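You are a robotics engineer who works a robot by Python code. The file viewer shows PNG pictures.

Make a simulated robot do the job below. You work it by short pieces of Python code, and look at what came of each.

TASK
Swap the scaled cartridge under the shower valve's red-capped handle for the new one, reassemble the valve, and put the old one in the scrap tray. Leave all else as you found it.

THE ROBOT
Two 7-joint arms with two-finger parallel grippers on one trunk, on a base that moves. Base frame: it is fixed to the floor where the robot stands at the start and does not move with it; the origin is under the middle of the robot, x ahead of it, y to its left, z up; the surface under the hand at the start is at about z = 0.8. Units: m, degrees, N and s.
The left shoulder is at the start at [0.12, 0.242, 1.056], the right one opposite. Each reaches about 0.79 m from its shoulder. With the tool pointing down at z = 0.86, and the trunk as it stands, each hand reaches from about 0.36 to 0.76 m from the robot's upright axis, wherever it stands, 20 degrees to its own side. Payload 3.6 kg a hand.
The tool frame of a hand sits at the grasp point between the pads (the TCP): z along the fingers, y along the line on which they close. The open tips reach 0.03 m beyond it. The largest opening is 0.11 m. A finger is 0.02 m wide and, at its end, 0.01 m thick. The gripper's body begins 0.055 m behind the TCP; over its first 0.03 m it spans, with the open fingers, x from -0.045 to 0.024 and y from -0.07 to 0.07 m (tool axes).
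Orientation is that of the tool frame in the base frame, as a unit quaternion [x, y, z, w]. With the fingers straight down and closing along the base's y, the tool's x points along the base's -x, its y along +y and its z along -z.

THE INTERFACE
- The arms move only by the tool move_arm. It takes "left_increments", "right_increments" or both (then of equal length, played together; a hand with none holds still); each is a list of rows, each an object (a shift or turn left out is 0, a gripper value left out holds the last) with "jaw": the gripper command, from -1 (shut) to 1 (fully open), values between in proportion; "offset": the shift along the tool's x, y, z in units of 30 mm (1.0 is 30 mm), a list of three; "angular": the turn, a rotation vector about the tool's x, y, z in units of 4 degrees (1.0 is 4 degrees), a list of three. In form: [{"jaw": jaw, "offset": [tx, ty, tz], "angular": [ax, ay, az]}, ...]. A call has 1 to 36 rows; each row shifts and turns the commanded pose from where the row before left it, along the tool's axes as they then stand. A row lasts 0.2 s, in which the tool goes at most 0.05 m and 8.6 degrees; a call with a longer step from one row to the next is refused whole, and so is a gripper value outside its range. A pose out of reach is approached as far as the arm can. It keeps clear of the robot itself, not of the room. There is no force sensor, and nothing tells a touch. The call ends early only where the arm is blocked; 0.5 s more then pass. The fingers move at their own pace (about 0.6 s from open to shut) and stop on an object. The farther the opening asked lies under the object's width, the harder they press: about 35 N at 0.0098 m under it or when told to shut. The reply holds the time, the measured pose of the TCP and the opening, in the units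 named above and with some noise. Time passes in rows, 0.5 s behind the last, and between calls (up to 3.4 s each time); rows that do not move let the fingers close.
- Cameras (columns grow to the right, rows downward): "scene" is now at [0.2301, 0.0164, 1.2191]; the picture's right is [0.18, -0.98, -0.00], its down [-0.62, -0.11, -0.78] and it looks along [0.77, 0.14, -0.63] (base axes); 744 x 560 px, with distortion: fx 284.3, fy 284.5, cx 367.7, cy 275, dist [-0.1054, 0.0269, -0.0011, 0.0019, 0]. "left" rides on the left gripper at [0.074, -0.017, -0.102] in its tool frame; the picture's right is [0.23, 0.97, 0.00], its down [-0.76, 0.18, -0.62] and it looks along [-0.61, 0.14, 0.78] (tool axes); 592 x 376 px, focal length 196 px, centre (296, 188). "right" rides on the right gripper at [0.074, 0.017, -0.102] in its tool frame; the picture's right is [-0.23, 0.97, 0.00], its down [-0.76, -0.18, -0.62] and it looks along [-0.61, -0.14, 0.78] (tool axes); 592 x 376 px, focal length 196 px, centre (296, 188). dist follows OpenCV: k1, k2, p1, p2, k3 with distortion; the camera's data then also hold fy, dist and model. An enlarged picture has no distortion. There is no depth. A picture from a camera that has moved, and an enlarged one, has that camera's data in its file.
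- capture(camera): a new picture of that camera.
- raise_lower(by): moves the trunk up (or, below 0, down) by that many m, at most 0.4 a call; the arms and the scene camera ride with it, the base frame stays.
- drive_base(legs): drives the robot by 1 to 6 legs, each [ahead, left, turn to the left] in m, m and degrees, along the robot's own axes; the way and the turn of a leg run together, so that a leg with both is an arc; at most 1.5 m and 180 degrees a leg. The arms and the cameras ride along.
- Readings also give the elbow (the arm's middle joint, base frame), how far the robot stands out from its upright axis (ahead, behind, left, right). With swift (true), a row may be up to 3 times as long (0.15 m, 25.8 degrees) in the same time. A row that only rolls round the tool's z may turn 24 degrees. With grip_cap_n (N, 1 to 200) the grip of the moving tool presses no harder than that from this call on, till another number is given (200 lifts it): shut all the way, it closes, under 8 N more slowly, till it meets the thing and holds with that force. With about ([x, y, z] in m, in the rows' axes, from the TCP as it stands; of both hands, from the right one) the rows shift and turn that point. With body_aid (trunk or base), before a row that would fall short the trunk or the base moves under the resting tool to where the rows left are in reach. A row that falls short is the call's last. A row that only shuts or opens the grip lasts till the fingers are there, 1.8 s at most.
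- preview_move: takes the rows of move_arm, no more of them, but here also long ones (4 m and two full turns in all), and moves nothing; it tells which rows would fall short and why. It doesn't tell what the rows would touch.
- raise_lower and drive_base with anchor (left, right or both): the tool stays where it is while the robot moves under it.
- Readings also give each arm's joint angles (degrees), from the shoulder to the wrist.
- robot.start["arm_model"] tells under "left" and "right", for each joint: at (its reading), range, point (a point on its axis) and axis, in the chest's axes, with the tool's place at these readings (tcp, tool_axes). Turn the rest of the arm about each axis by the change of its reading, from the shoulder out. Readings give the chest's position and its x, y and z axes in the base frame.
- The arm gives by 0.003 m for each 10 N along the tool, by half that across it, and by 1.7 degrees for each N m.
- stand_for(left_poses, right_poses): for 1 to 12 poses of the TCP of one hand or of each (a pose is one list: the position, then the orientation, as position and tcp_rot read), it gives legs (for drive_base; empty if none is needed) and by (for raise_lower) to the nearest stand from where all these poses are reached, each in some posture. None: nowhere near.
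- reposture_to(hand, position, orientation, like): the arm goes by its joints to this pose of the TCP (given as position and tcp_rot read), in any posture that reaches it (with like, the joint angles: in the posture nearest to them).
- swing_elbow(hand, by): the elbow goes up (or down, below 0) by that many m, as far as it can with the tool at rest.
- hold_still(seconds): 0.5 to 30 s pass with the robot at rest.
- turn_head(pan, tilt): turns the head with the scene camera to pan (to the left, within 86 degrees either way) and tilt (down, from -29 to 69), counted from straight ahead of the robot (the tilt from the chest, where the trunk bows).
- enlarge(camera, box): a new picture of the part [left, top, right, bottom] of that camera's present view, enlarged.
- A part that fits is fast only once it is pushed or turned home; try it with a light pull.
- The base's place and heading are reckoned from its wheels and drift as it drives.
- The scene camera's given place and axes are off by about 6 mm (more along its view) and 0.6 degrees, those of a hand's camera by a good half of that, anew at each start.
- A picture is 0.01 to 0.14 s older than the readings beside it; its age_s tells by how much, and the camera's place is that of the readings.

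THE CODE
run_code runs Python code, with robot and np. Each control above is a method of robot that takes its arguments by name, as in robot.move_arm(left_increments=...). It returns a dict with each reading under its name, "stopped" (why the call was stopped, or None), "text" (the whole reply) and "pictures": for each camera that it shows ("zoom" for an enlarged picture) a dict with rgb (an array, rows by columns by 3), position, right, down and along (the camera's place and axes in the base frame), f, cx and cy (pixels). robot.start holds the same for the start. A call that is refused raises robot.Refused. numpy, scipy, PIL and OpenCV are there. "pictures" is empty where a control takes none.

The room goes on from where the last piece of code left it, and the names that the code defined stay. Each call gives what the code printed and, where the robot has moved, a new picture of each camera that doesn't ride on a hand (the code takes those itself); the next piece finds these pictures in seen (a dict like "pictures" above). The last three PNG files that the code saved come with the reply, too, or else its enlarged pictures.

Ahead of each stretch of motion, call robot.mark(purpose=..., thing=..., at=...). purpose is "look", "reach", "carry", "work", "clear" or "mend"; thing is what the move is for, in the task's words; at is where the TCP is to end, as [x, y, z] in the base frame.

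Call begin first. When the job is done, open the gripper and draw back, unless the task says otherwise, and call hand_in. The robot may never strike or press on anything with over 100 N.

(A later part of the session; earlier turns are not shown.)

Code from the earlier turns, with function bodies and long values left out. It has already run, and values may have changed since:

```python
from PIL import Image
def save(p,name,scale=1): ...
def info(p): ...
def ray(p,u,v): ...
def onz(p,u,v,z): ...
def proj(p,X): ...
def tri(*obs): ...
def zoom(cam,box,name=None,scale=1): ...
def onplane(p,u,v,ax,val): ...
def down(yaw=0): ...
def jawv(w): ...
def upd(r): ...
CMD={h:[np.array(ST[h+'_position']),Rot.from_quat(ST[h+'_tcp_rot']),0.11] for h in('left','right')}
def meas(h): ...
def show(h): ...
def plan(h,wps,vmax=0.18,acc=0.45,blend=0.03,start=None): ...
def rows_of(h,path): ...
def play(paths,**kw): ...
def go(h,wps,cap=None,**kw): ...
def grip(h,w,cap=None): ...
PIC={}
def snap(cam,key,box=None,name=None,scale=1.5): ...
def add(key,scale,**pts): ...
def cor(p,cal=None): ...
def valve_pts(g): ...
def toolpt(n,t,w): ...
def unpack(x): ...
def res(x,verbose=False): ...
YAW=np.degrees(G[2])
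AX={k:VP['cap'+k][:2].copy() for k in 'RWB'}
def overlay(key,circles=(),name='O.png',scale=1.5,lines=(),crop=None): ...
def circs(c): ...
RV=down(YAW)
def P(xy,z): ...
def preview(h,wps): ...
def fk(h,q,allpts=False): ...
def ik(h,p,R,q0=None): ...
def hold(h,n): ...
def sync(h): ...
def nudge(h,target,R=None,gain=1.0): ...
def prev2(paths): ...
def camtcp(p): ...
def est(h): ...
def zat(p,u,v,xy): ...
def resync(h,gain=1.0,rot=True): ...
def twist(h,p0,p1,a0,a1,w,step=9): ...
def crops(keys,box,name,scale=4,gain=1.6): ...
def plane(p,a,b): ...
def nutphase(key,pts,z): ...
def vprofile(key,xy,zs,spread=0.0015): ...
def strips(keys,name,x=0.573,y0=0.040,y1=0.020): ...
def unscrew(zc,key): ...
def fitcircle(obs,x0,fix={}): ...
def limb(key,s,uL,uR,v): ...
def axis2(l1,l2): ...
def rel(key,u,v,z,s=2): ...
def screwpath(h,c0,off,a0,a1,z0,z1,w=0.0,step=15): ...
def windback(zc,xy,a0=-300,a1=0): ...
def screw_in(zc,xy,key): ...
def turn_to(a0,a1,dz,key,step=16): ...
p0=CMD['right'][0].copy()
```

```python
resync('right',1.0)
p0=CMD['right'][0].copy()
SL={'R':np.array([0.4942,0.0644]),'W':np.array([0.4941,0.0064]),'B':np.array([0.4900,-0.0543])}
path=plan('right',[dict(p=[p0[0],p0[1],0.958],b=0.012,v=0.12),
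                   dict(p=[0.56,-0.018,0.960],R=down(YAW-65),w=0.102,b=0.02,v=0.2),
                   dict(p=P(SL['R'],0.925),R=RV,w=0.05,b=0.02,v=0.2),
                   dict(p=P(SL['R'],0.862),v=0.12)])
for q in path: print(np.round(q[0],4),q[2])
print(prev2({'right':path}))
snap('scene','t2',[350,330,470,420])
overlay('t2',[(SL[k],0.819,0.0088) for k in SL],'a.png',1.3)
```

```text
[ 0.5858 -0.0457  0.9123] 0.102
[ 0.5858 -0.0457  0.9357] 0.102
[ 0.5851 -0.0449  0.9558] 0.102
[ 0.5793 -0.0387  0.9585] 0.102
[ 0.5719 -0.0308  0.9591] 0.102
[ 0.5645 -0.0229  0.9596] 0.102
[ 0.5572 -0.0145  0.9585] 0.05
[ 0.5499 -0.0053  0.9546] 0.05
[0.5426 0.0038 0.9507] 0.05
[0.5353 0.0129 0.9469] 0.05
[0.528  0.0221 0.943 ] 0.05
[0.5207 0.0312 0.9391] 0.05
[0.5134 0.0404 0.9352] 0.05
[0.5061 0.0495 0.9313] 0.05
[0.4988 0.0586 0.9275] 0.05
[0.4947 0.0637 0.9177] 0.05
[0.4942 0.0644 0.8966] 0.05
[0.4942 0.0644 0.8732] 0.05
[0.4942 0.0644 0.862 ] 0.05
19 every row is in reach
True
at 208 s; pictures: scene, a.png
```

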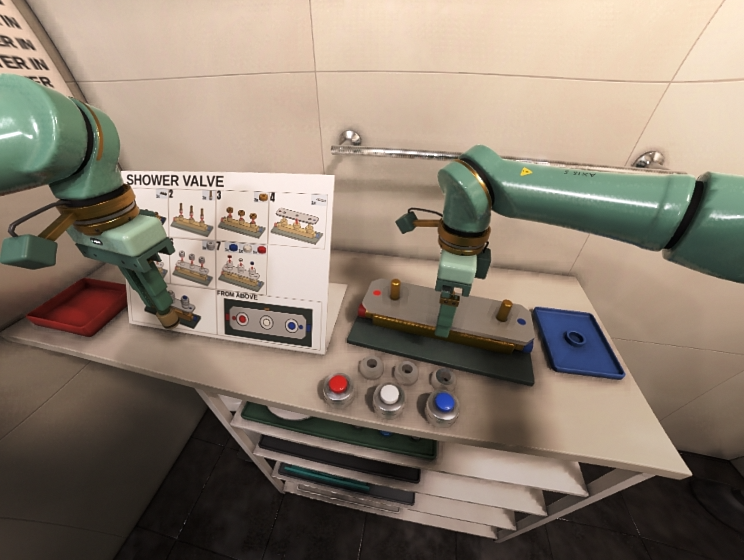

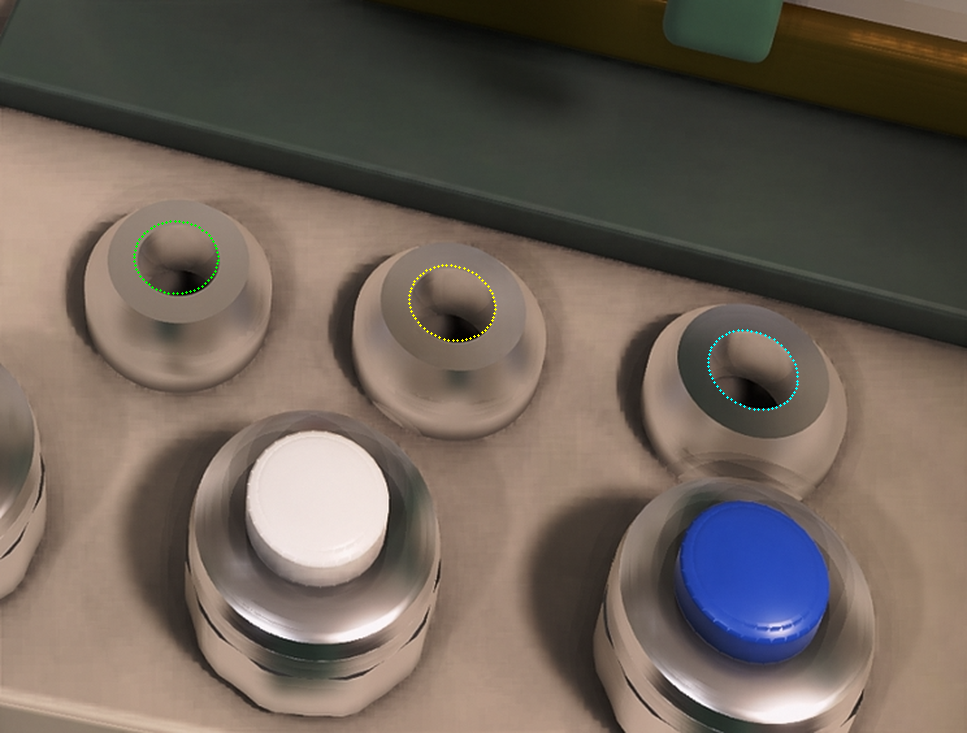

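```python
robot.mark(purpose='reach',thing='sleeve for the red stem',at=[0.4942,0.0644,0.832])
play({'right':path})
print(est('right'))
snap('right','R82',[192,60,392,187])
overlay('R82',[(SL['R'],0.819,0.0088),(SL['R'],0.819,0.014),(SL['W'],0.819,0.0088)],'a.png',2)
snap('scene','S82',[350,230,550,380],'b.png',1.3)
```

```text
right t=212.0 pos [0.4938 0.0638 0.8606] err mm [-0.4 -0.6 -1.4] rot [ 0.   -0.23 -6.19] open 0.0499 stop None chest [0.1034, -0.0007, 1.0611] base [-0.0003, -0.0012, -0.1]
(array([0.4942, 0.0641, 0.8609]), Rotation.from_matrix(array([[-0.9941,  0.1085,  0.0029],
                            [ 0.1085,  0.9941, -0.0003],
                            [-0.0029,  0.    , -1.    ]])))
at 212 s; pictures: scene, a.png, b.png
```

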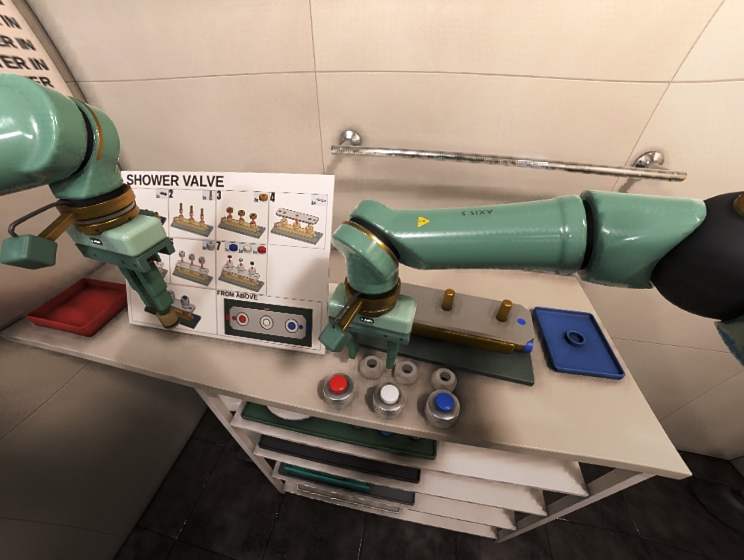

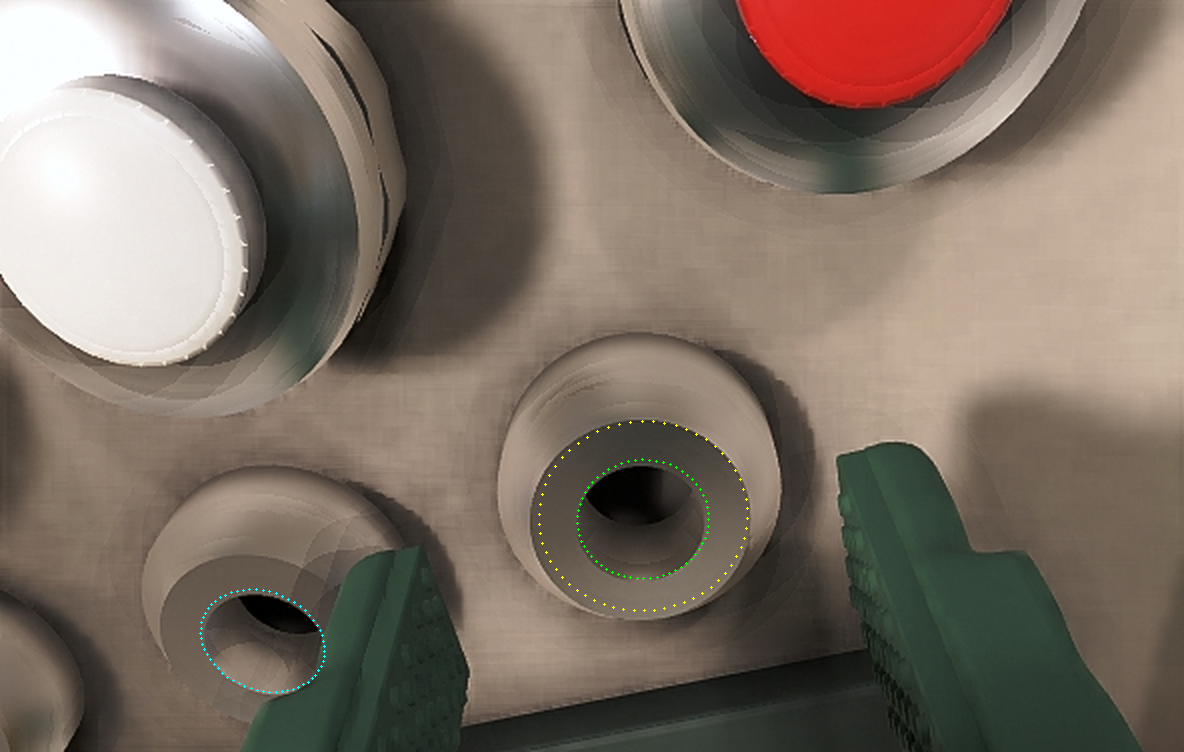

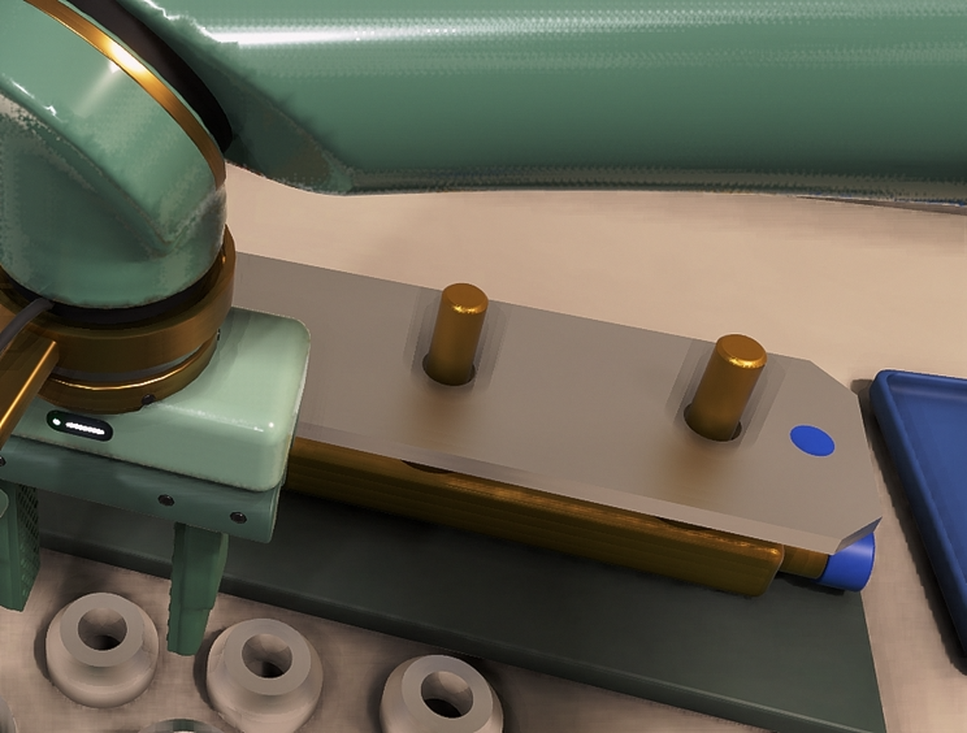

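```python
resync('right',1.0)
go('right',[dict(p=P(SL['R']+np.array([0.0002,-0.0002]),0.8325),R=RV,v=0.07)])
grip('right',0.0,cap=20)
print(est('right')[0])
snap('right','R83',[192,80,392,207],'a.png',2)
```

```text
right t=213.1 pos [0.4941 0.0658 0.8335] err mm [-0.3  1.6  1. ] rot [ 0.   -0.23 -6.19] open 0.0499 stop None chest [0.1034, -0.0007, 1.0611] base [-0.0003, -0.0012, -0.1]
right t=214.4 pos [0.4948 0.0635 0.8336] err mm [ 0.4 -0.7  1.1] rot [ 0.   -0.11 -6.19] open 0.039 stop None chest [0.1033, -0.0008, 1.0611] base [-0.0003, -0.0012, -0.1]
[0.4954 0.0644 0.8345]
at 214 s; pictures: scene, a.png
```

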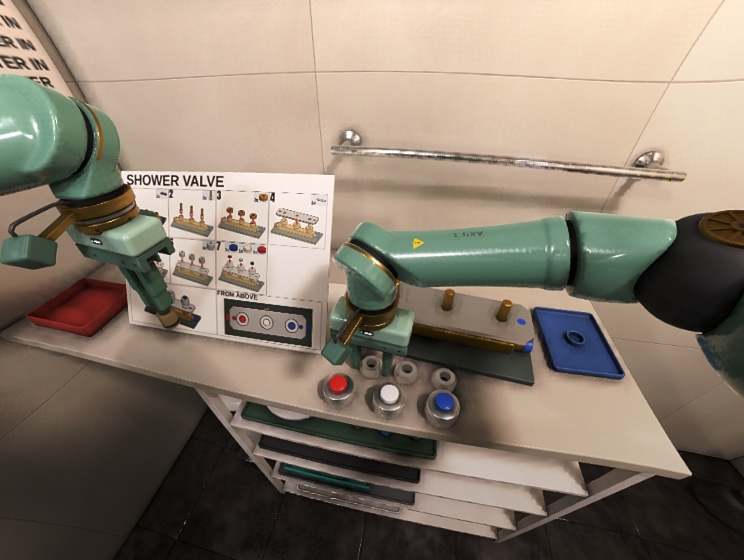

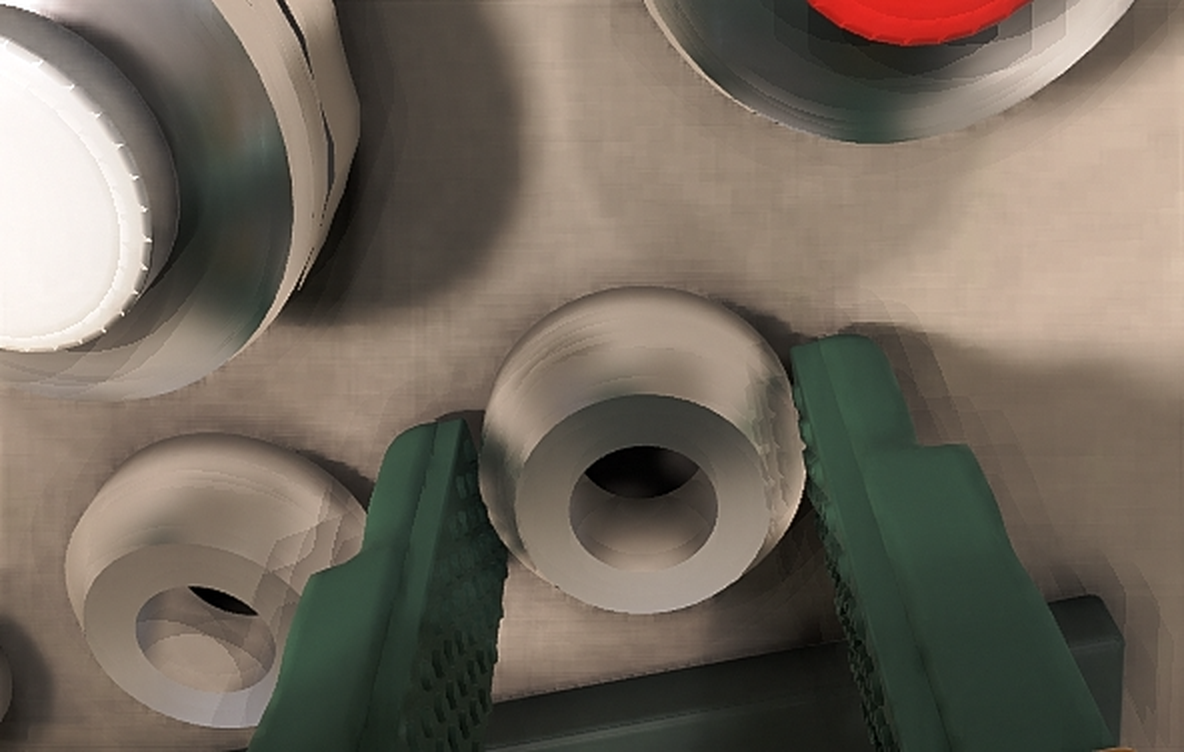

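```python
def estn(h,n=4):
    return np.mean([est(h)[0] for _ in range(n)],0)
e=estn('right');print(e)
off=rel('R83',643.5,508,0.819);print('offset mm',off*1000)
dz=e[2]-0.801
robot.mark(purpose='carry',thing='sleeve for the red stem',at=[*AX['R'],0.879+dz])
resync('right',1.0)
p0=CMD['right'][0].copy();tg=np.array(AX['R'])-off
go('right',[dict(p=[p0[0],p0[1],0.875],v=0.1,b=0.02),dict(p=[0.515,0.060,0.962],R=RV,b=0.03),dict(p=P(tg,0.962),b=0.008),dict(p=P(tg,0.917+dz),v=0.04)])
print(estn('right'),tg,dz)
snap('right','R84',[192,80,392,207])
overlay('R84',[(AX['R'],0.912,0.0065),(AX['R'],0.879,0.008),(AX['R'],0.935,0.0085)],'a.png',2)
snap('scene','S84',[355,240,445,308])
overlay('S84',[(AX['R'],0.912,0.0065),(AX['R'],0.879,0.008),(AX['R'],0.917,0.0195)],'b.png',1.3)
```

```text
[0.4954 0.0644 0.8345]
offset mm [-0.8492 -0.3062]
right t=216.9 pos [0.5976 0.0424 0.9494] err mm [ 0.4 -0.4 -1.1] rot [ 0.    0.   -6.19] open 0.039 stop None chest [0.1035, -0.0008, 1.0611] base [-0.0003, -0.0012, -0.1]
[0.5971 0.0426 0.9499] [0.5972 0.0428] 0.033458901134153174
at 217 s; pictures: scene, a.png, b.png
```

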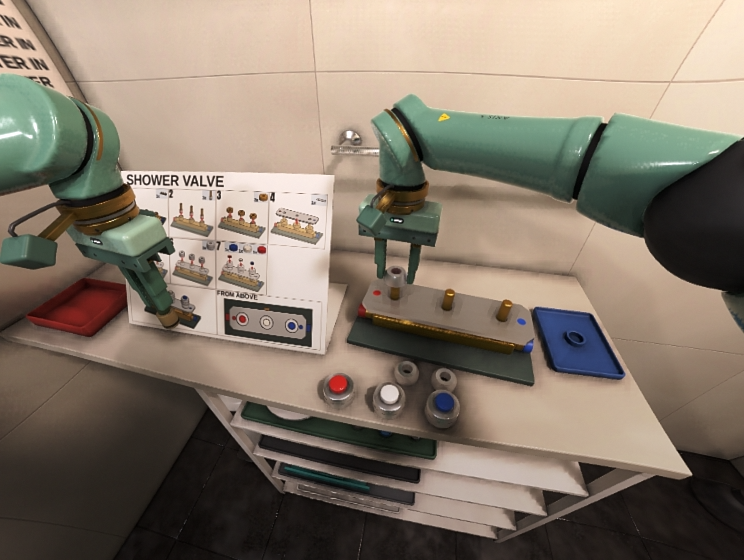

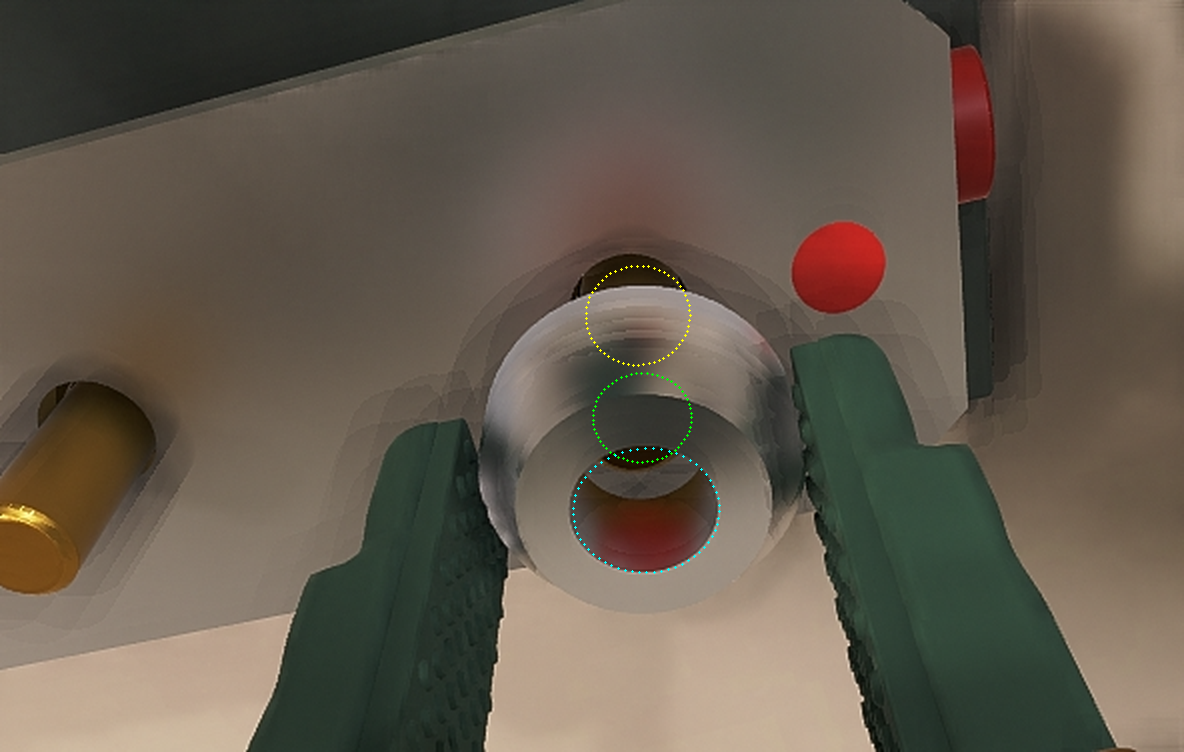

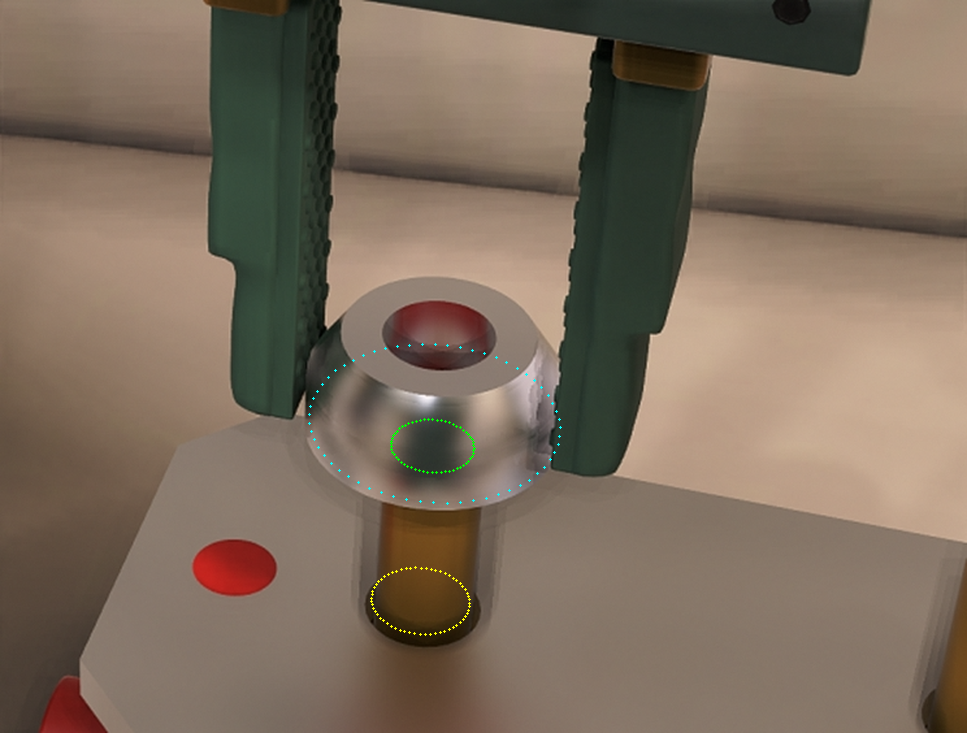

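```python
p0=CMD['right'][0].copy();e=estn('right');zc=p0[2]-e[2]
q=p0[:2]+np.array([0,-0.0004])
go('right',[dict(p=P(q,0.9400+zc),v=0.02,b=0.001),dict(p=P(q,0.917+zc),v=0.045,b=0.001),dict(p=P(q,0.879+dz-0.0008+zc),v=0.018)])
print(estn('right'))
snap('right','R85',[192,80,392,207],'a.png',1.5)
snap('scene','S85',[355,250,445,318],'b.png',1.2)
```

```text
right t=218.8 pos [0.5962 0.042  0.9123] err mm [-1.  -0.4  0. ] rot [ 0.    0.   -6.19] open 0.039 stop None chest [0.1032, -0.0008, 1.0611] base [-0.0003, -0.0012, -0.1]
[0.596  0.0425 0.9118]
at 219 s; pictures: scene, a.png, b.png
```

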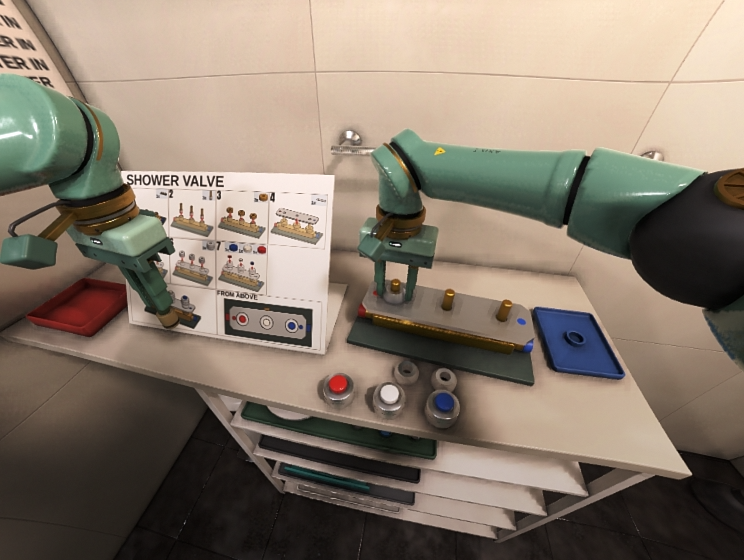

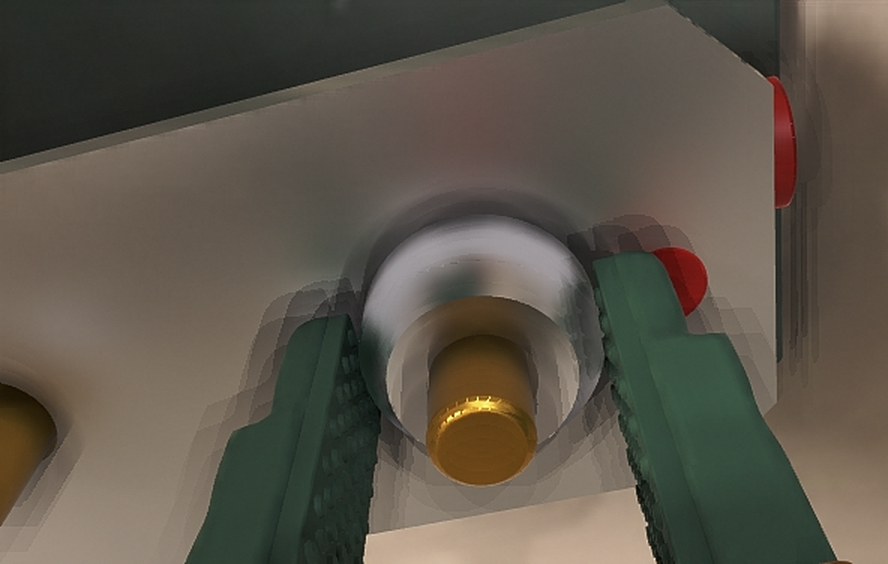

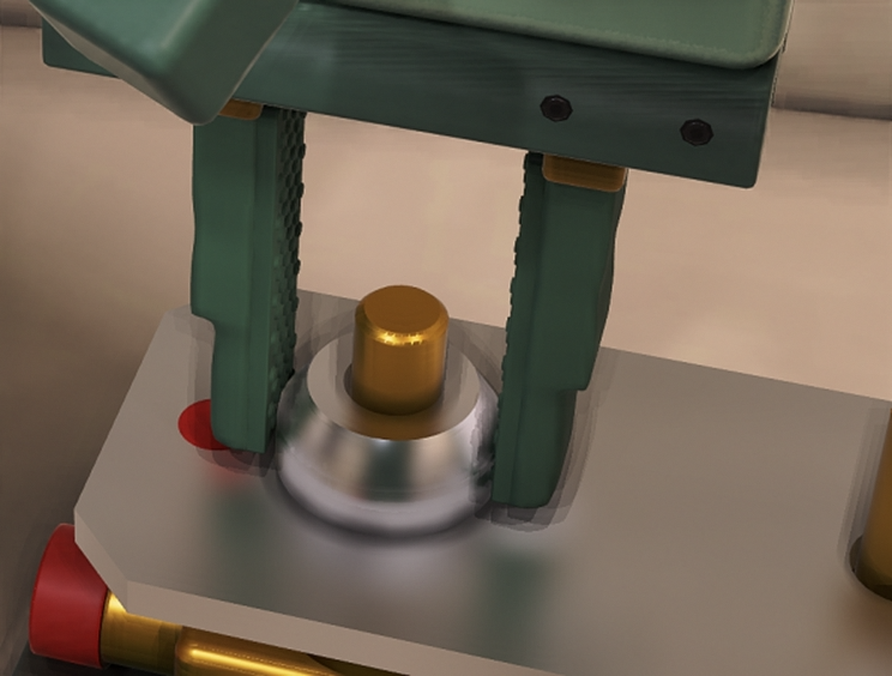

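```python
def fetch(xy,zg,w,thing,zup,zpre,prev,wrel):
    p0=CMD['right'][0].copy()
    robot.mark(purpose='clear',thing=prev,at=[p0[0],p0[1],zup])
    grip('right',wrel)
    resync('right',1.0);p0=CMD['right'][0].copy()
    robot.mark(purpose='reach',thing=thing,at=[*xy,zg])
    mid=np.array([xy[0]+0.25*(p0[0]-xy[0]),xy[1]+0.25*(p0[1]-xy[1]),zup-0.012])
    go('right',[dict(p=[p0[0],p0[1],zup],b=0.012,v=0.12),dict(p=mid,R=RV,w=w,b=0.03),dict(p=P(xy,zpre+0.025),b=0.02),dict(p=P(xy,zpre),v=0.1)])
fetch(SL['W'],0.832,0.05,'sleeve for the middle stem',0.956,0.862,'sleeve on the red stem',0.05)
print(estn('right'))
snap('right','R86',[192,60,392,187])
overlay('R86',[(SL['W'],0.819,0.0085),(SL['W'],0.819,0.0145),(SL['B'],0.819,0.0085)],'a.png',2)
```

```text
right t=219.3 pos [0.5959 0.0433 0.9115] err mm [-1.3  0.9 -0.8] rot [-0.11  0.   -6.19] open 0.0497 stop None chest [0.1035, -0.0007, 1.0611] base [-0.0003, -0.0012, -0.1]
right t=221.5 pos [0.4941 0.0054 0.8628] err mm [ 0.  -1.   0.8] rot [-0.11  0.   -6.19] open 0.0497 stop None chest [0.1036, -0.0008, 1.0607] base [-0.0003, -0.0012, -0.1]
[0.4942 0.0054 0.8628]
at 222 s; pictures: scene, a.png
```

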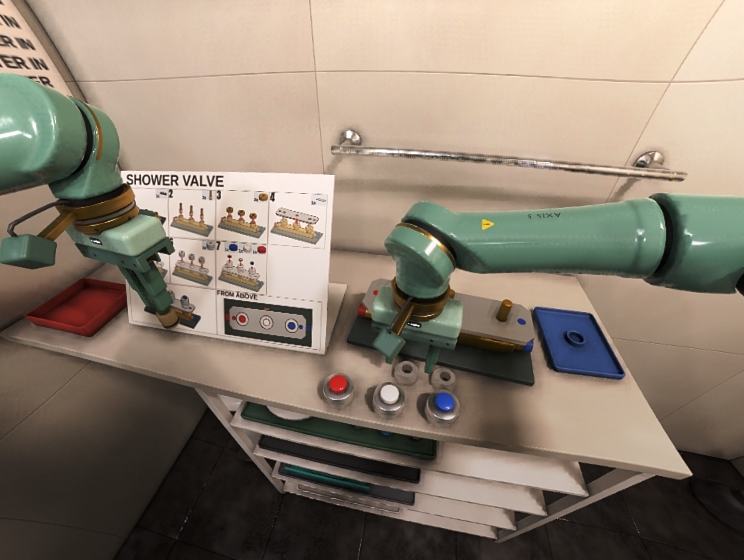

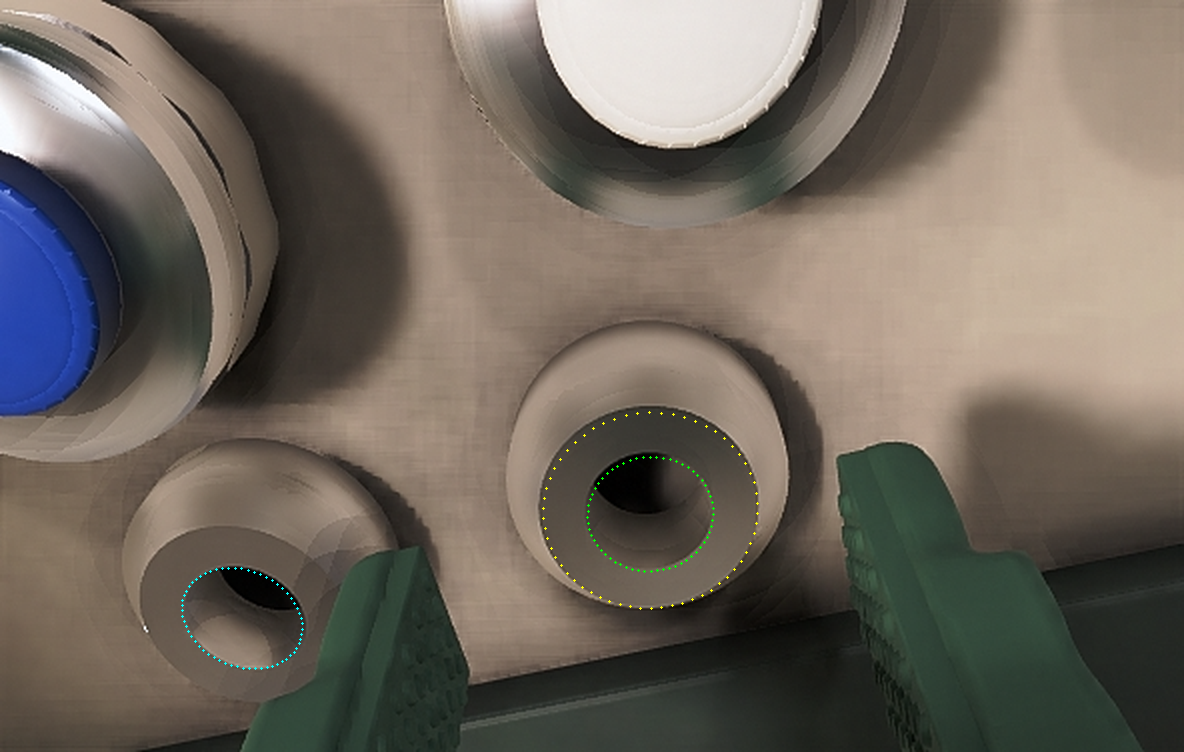

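```python
def resyncn(h='right'):
    CMD[h][0]=estn(h)
resyncn()
go('right',[dict(p=P(SL['W']+np.array([-0.0005,0]),0.8322),R=RV,v=0.07)])
grip('right',0.0,cap=20)
print(estn('right'))
snap('right','R87',[192,80,392,207],'a.png',2)
```

```text
right t=222.6 pos [0.4934 0.0071 0.8302] err mm [-0.2  0.7 -2. ] rot [-0.11  0.   -6.19] open 0.0497 stop None chest [0.1036, -0.0007, 1.0607] base [-0.0003, -0.0012, -0.1]
right t=223.7 pos [0.4945 0.006  0.8311] err mm [ 0.9 -0.4 -1.1] rot [-0.11  0.34 -6.31] open 0.0386 stop None chest [0.1036, -0.0008, 1.0607] base [-0.0003, -0.0012, -0.1]
[0.494  0.0064 0.8317]
at 224 s; pictures: scene, a.png
```

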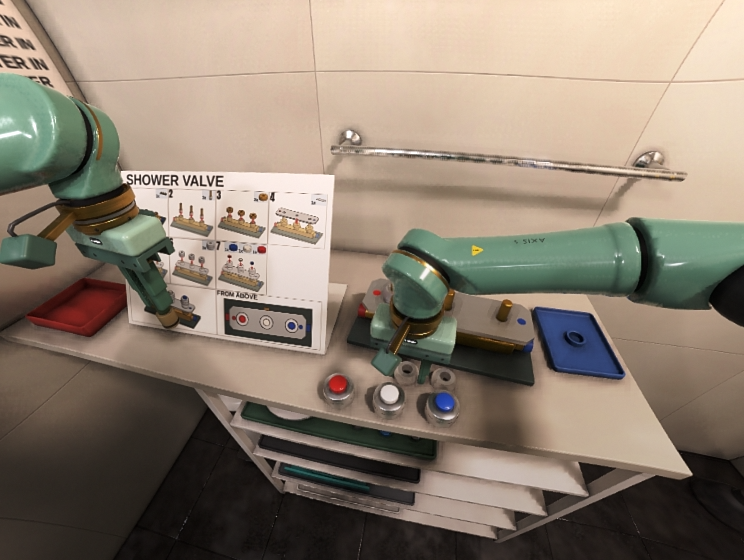

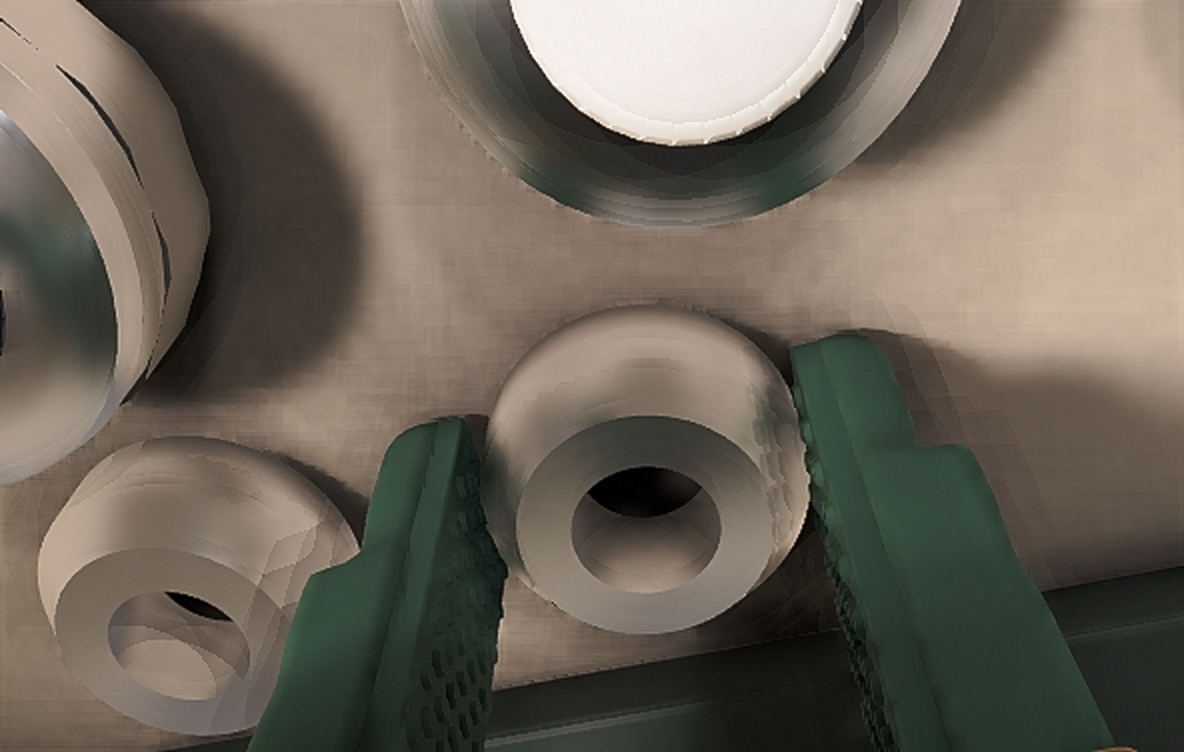

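```python
def carry_over(k,key,uv,ztop,thing,zseat,zup):
    global dz,off
    e=estn('right');off=rel(key,uv[0],uv[1],ztop);dz=e[2]-0.801;print('offset mm',off*1000,'dz',dz)
    robot.mark(purpose='carry',thing=thing,at=[*AX[k],zseat+dz])
    resyncn();p0=CMD['right'][0].copy();tg=np.array(AX[k])-off
    m=p0[:2]+0.2*(tg-p0[:2])
    go('right',[dict(p=[p0[0],p0[1],0.88],v=0.1,b=0.02),dict(p=P(m,zup),R=RV,b=0.03),dict(p=P(tg,zup),b=0.008),dict(p=P(tg,0.917+dz),v=0.04)])
    print(estn('right'),tg)
carry_over('W','R87',(646,529),0.819,'sleeve for the middle stem',0.879,0.960)
snap('right','R88',[192,80,392,207])
overlay('R88',[(AX['W'],0.912,0.0065),(AX['W'],0.879,0.0095),(AX['W'],0.935,0.0085),(AX['R'],0.912,0.0065),(AX['B'],0.912,0.0065)],'a.png',2)
snap('scene','S88',[405,250,495,318])
overlay('S88',[(AX['W'],0.912,0.0065),(AX['W'],0.879,0.0095),(AX['W'],0.935,0.0085)],'b.png',1.3)
```

```text
offset mm [ 0.1842 -0.461 ] dz 0.03072687972458732
right t=226.0 pos [ 0.5858 -0.0468  0.9474] err mm [-0.  -0.1 -0.3] rot [ 0.11  0.23 -6.19] open 0.0386 stop None chest [0.1037, -0.0008, 1.0607] base [-0.0003, -0.0012, -0.1]
[ 0.5861 -0.047   0.9477] [ 0.5858 -0.0467]
at 226 s; pictures: scene, a.png, b.png
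```

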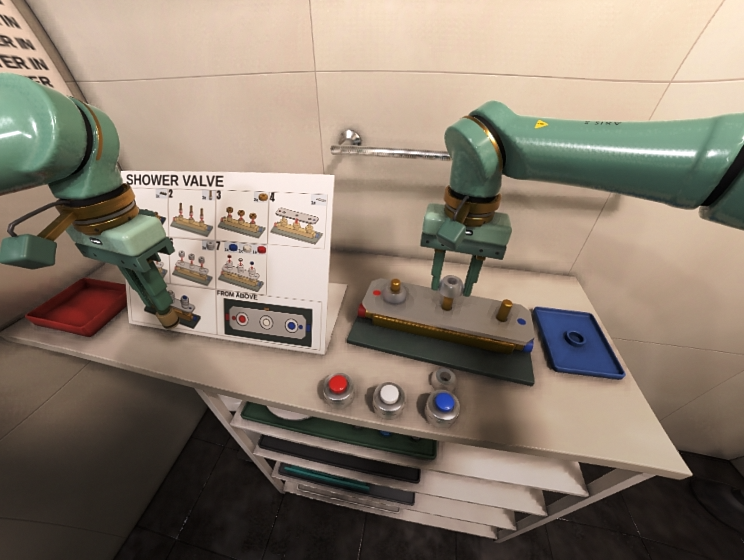

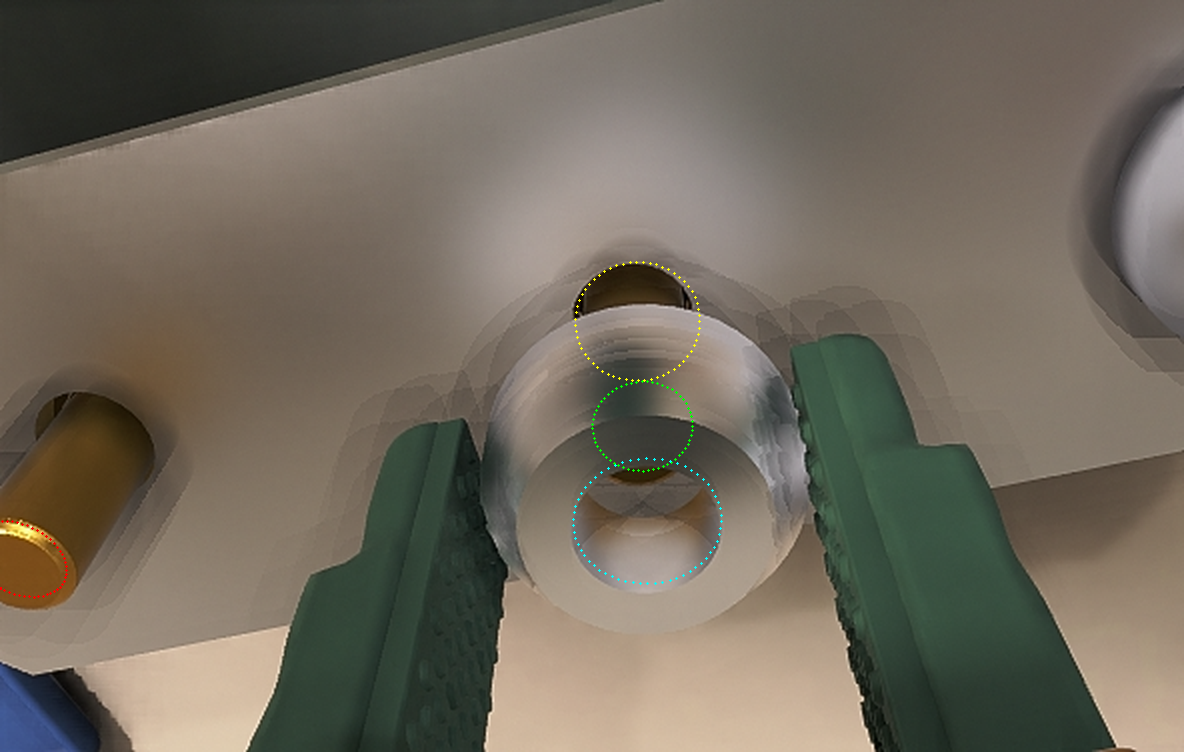

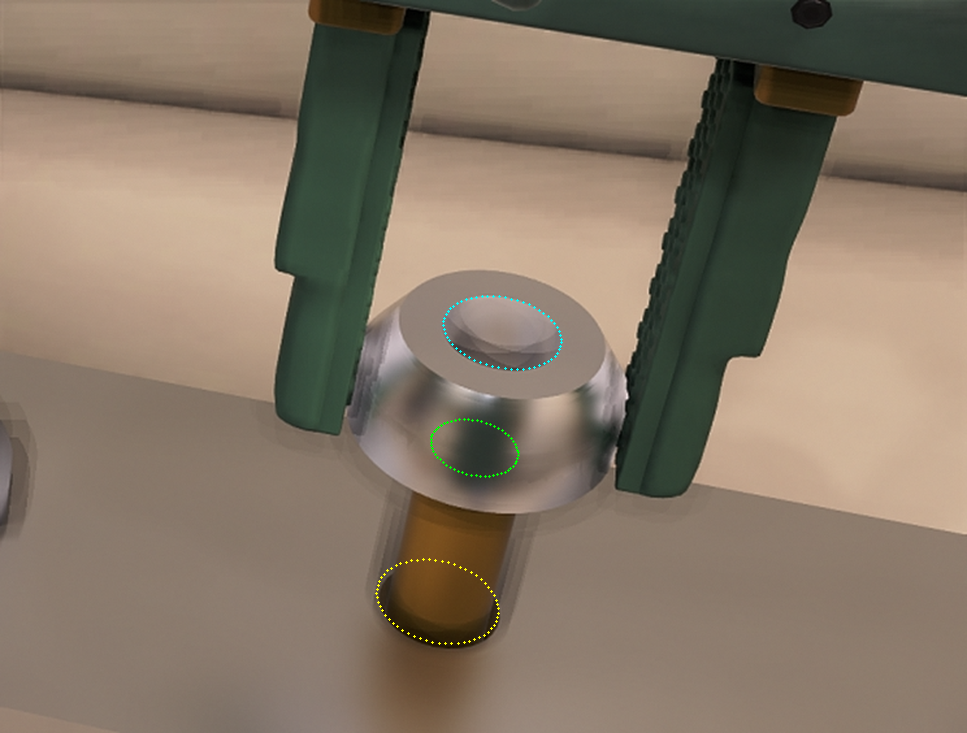

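```python
def seat(zseat,dxy=(0,0),over=0.0010):
    p0=CMD['right'][0].copy();e=estn('right');zc=p0[2]-e[2]
    q=p0[:2]+np.array(dxy)
    zf=zseat+dz-over+zc
    go('right',[dict(p=P(q,0.9065+dz+zc),v=0.02,b=0.001),dict(p=P(q,zf+0.005),v=0.045,b=0.001),dict(p=P(q,zf),v=0.018)])
    print(estn('right'),'expected seated z',zseat+dz)
seat(0.879,(-0.0002,-0.0002))
snap('right','R89',[192,80,392,207],'a.png',1.5)
snap('scene','S89',[365,255,495,353],'b.png',1.3)
```

```text
right t=227.6 pos [ 0.5854 -0.0465  0.9095] err mm [-0.2  0.4  0.7] rot [ 0.11  0.11 -6.19] open 0.0386 stop None chest [0.1036, -0.0008, 1.0608] base [-0.0003, -0.0012, -0.1]
[ 0.5856 -0.0464  0.9099] expected seated z 0.9097268797245873
at 228 s; pictures: scene, a.png, b.png
```

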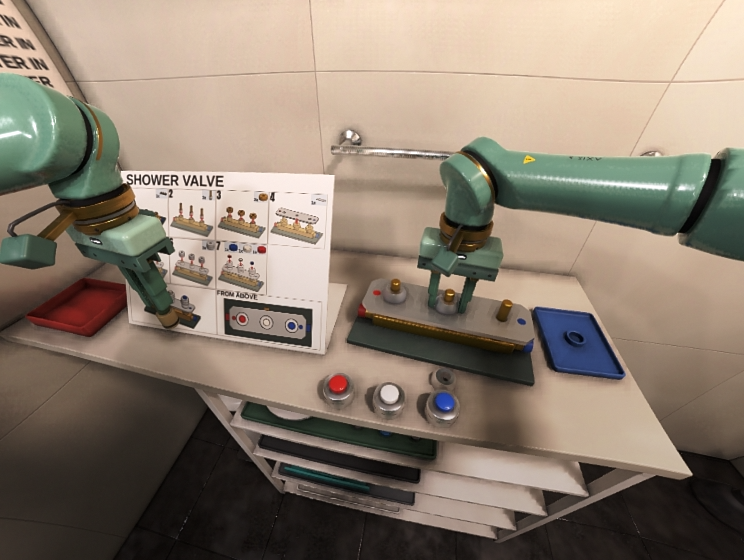

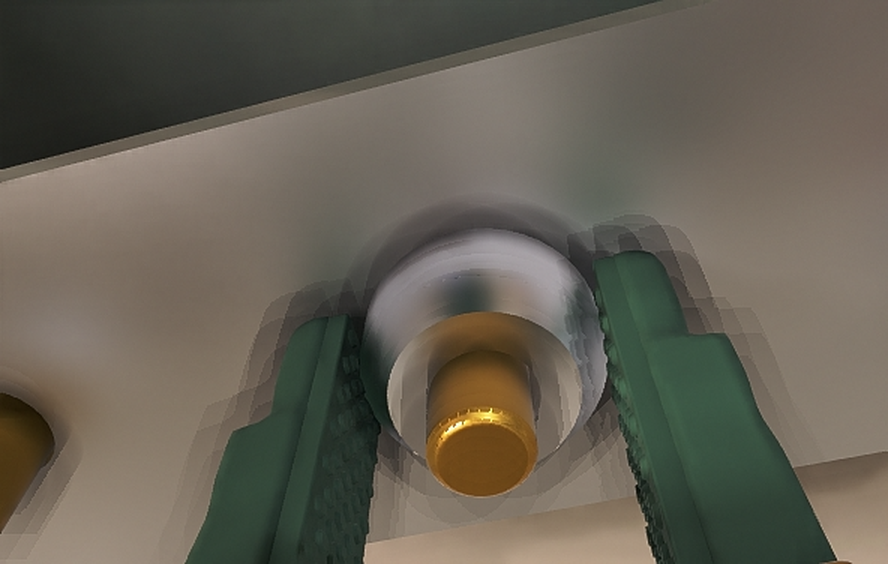

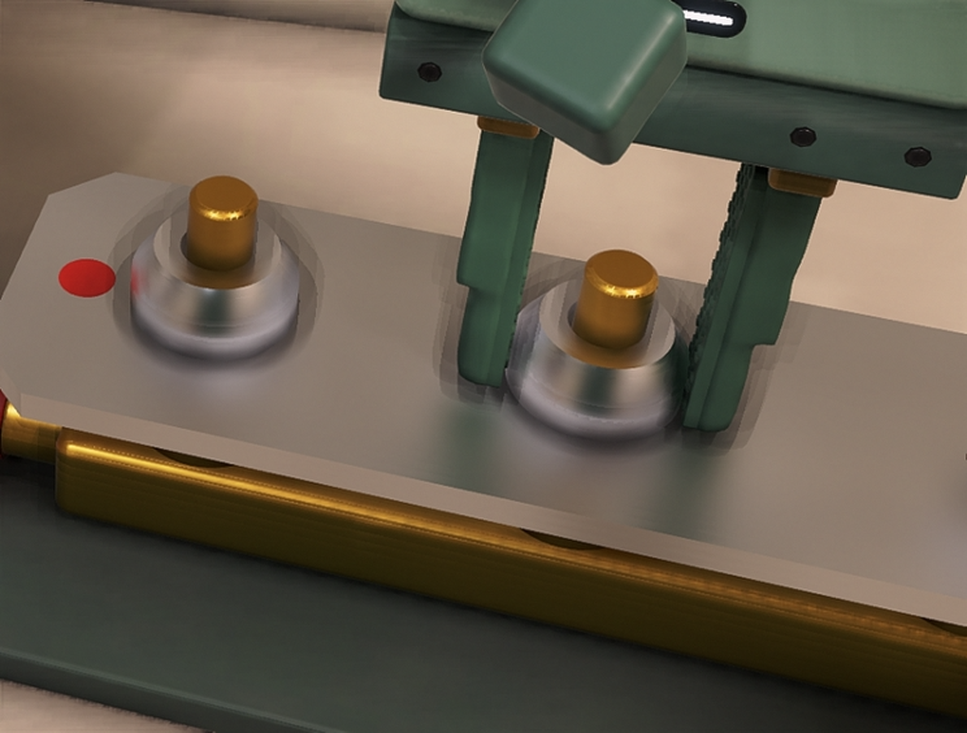

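```python
fetch(SL['B'],0.832,0.05,'sleeve for the blue stem',0.956,0.862,'sleeve on the middle stem',0.05)
print(estn('right'))
snap('right','R90',[192,60,392,187])
overlay('R90',[(SL['B'],0.819,0.0085),(SL['B'],0.819,0.0145)],'a.png',2)
```

```text
right t=228.2 pos [ 0.5845 -0.0461  0.9088] err mm [-1.1  0.8  0. ] rot [ 0.   -0.11 -6.19] open 0.0498 stop None chest [0.1035, -0.0007, 1.0607] base [-0.0003, -0.0012, -0.1]
right t=230.6 pos [ 0.4899 -0.0536  0.8619] err mm [-0.1  0.7 -0.1] rot [ 0.11  0.   -6.19] open 0.0498 stop None chest [0.1036, -0.0008, 1.0608] base [-0.0003, -0.0012, -0.1]
[ 0.4894 -0.0539  0.8622]
at 231 s; pictures: scene, a.png
```

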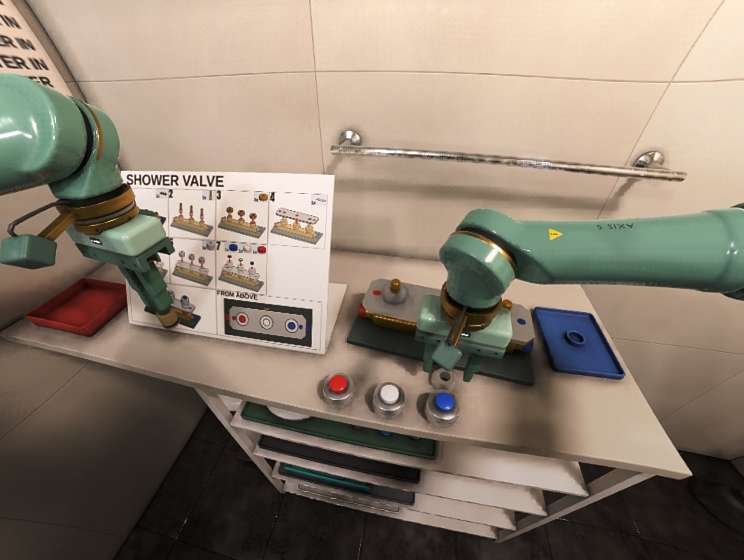

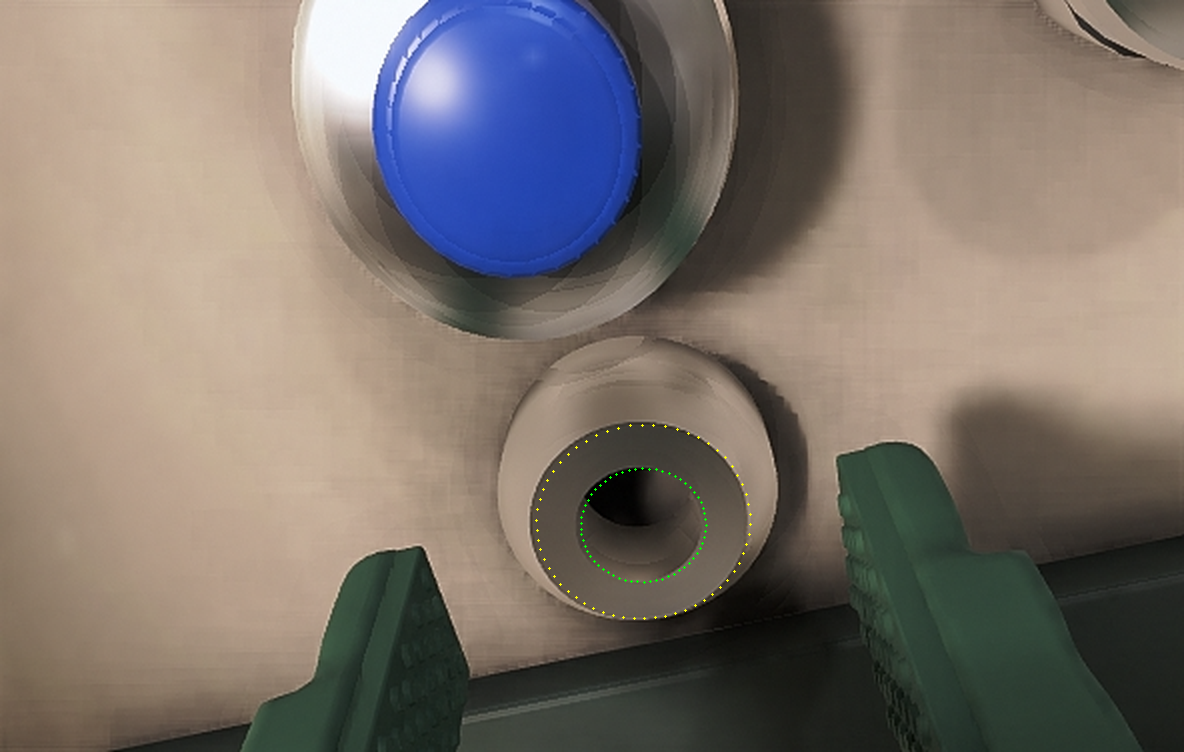

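```python
resyncn()
go('right',[dict(p=P(SL['B']+np.array([0,-0.0003]),0.8326),R=RV,v=0.07)])
grip('right',0.0,cap=20)
print(estn('right'))
snap('right','R91',[192,80,392,207],'a.png',2)
```

```text
right t=231.6 pos [ 0.4904 -0.0531  0.833 ] err mm [0.4 1.5 0.4] rot [ 0.11  0.   -6.19] open 0.0498 stop None chest [0.1037, -0.0007, 1.0607] base [-0.0003, -0.0012, -0.1]
right t=232.6 pos [ 0.49   -0.0532  0.8333] err mm [0.  1.4 0.7] rot [ 0.    0.34 -6.31] open 0.0387 stop None chest [0.1036, -0.0008, 1.0608] base [-0.0003, -0.0012, -0.1]
[ 0.4905 -0.054   0.8334]
at 233 s; pictures: scene, a.png
```

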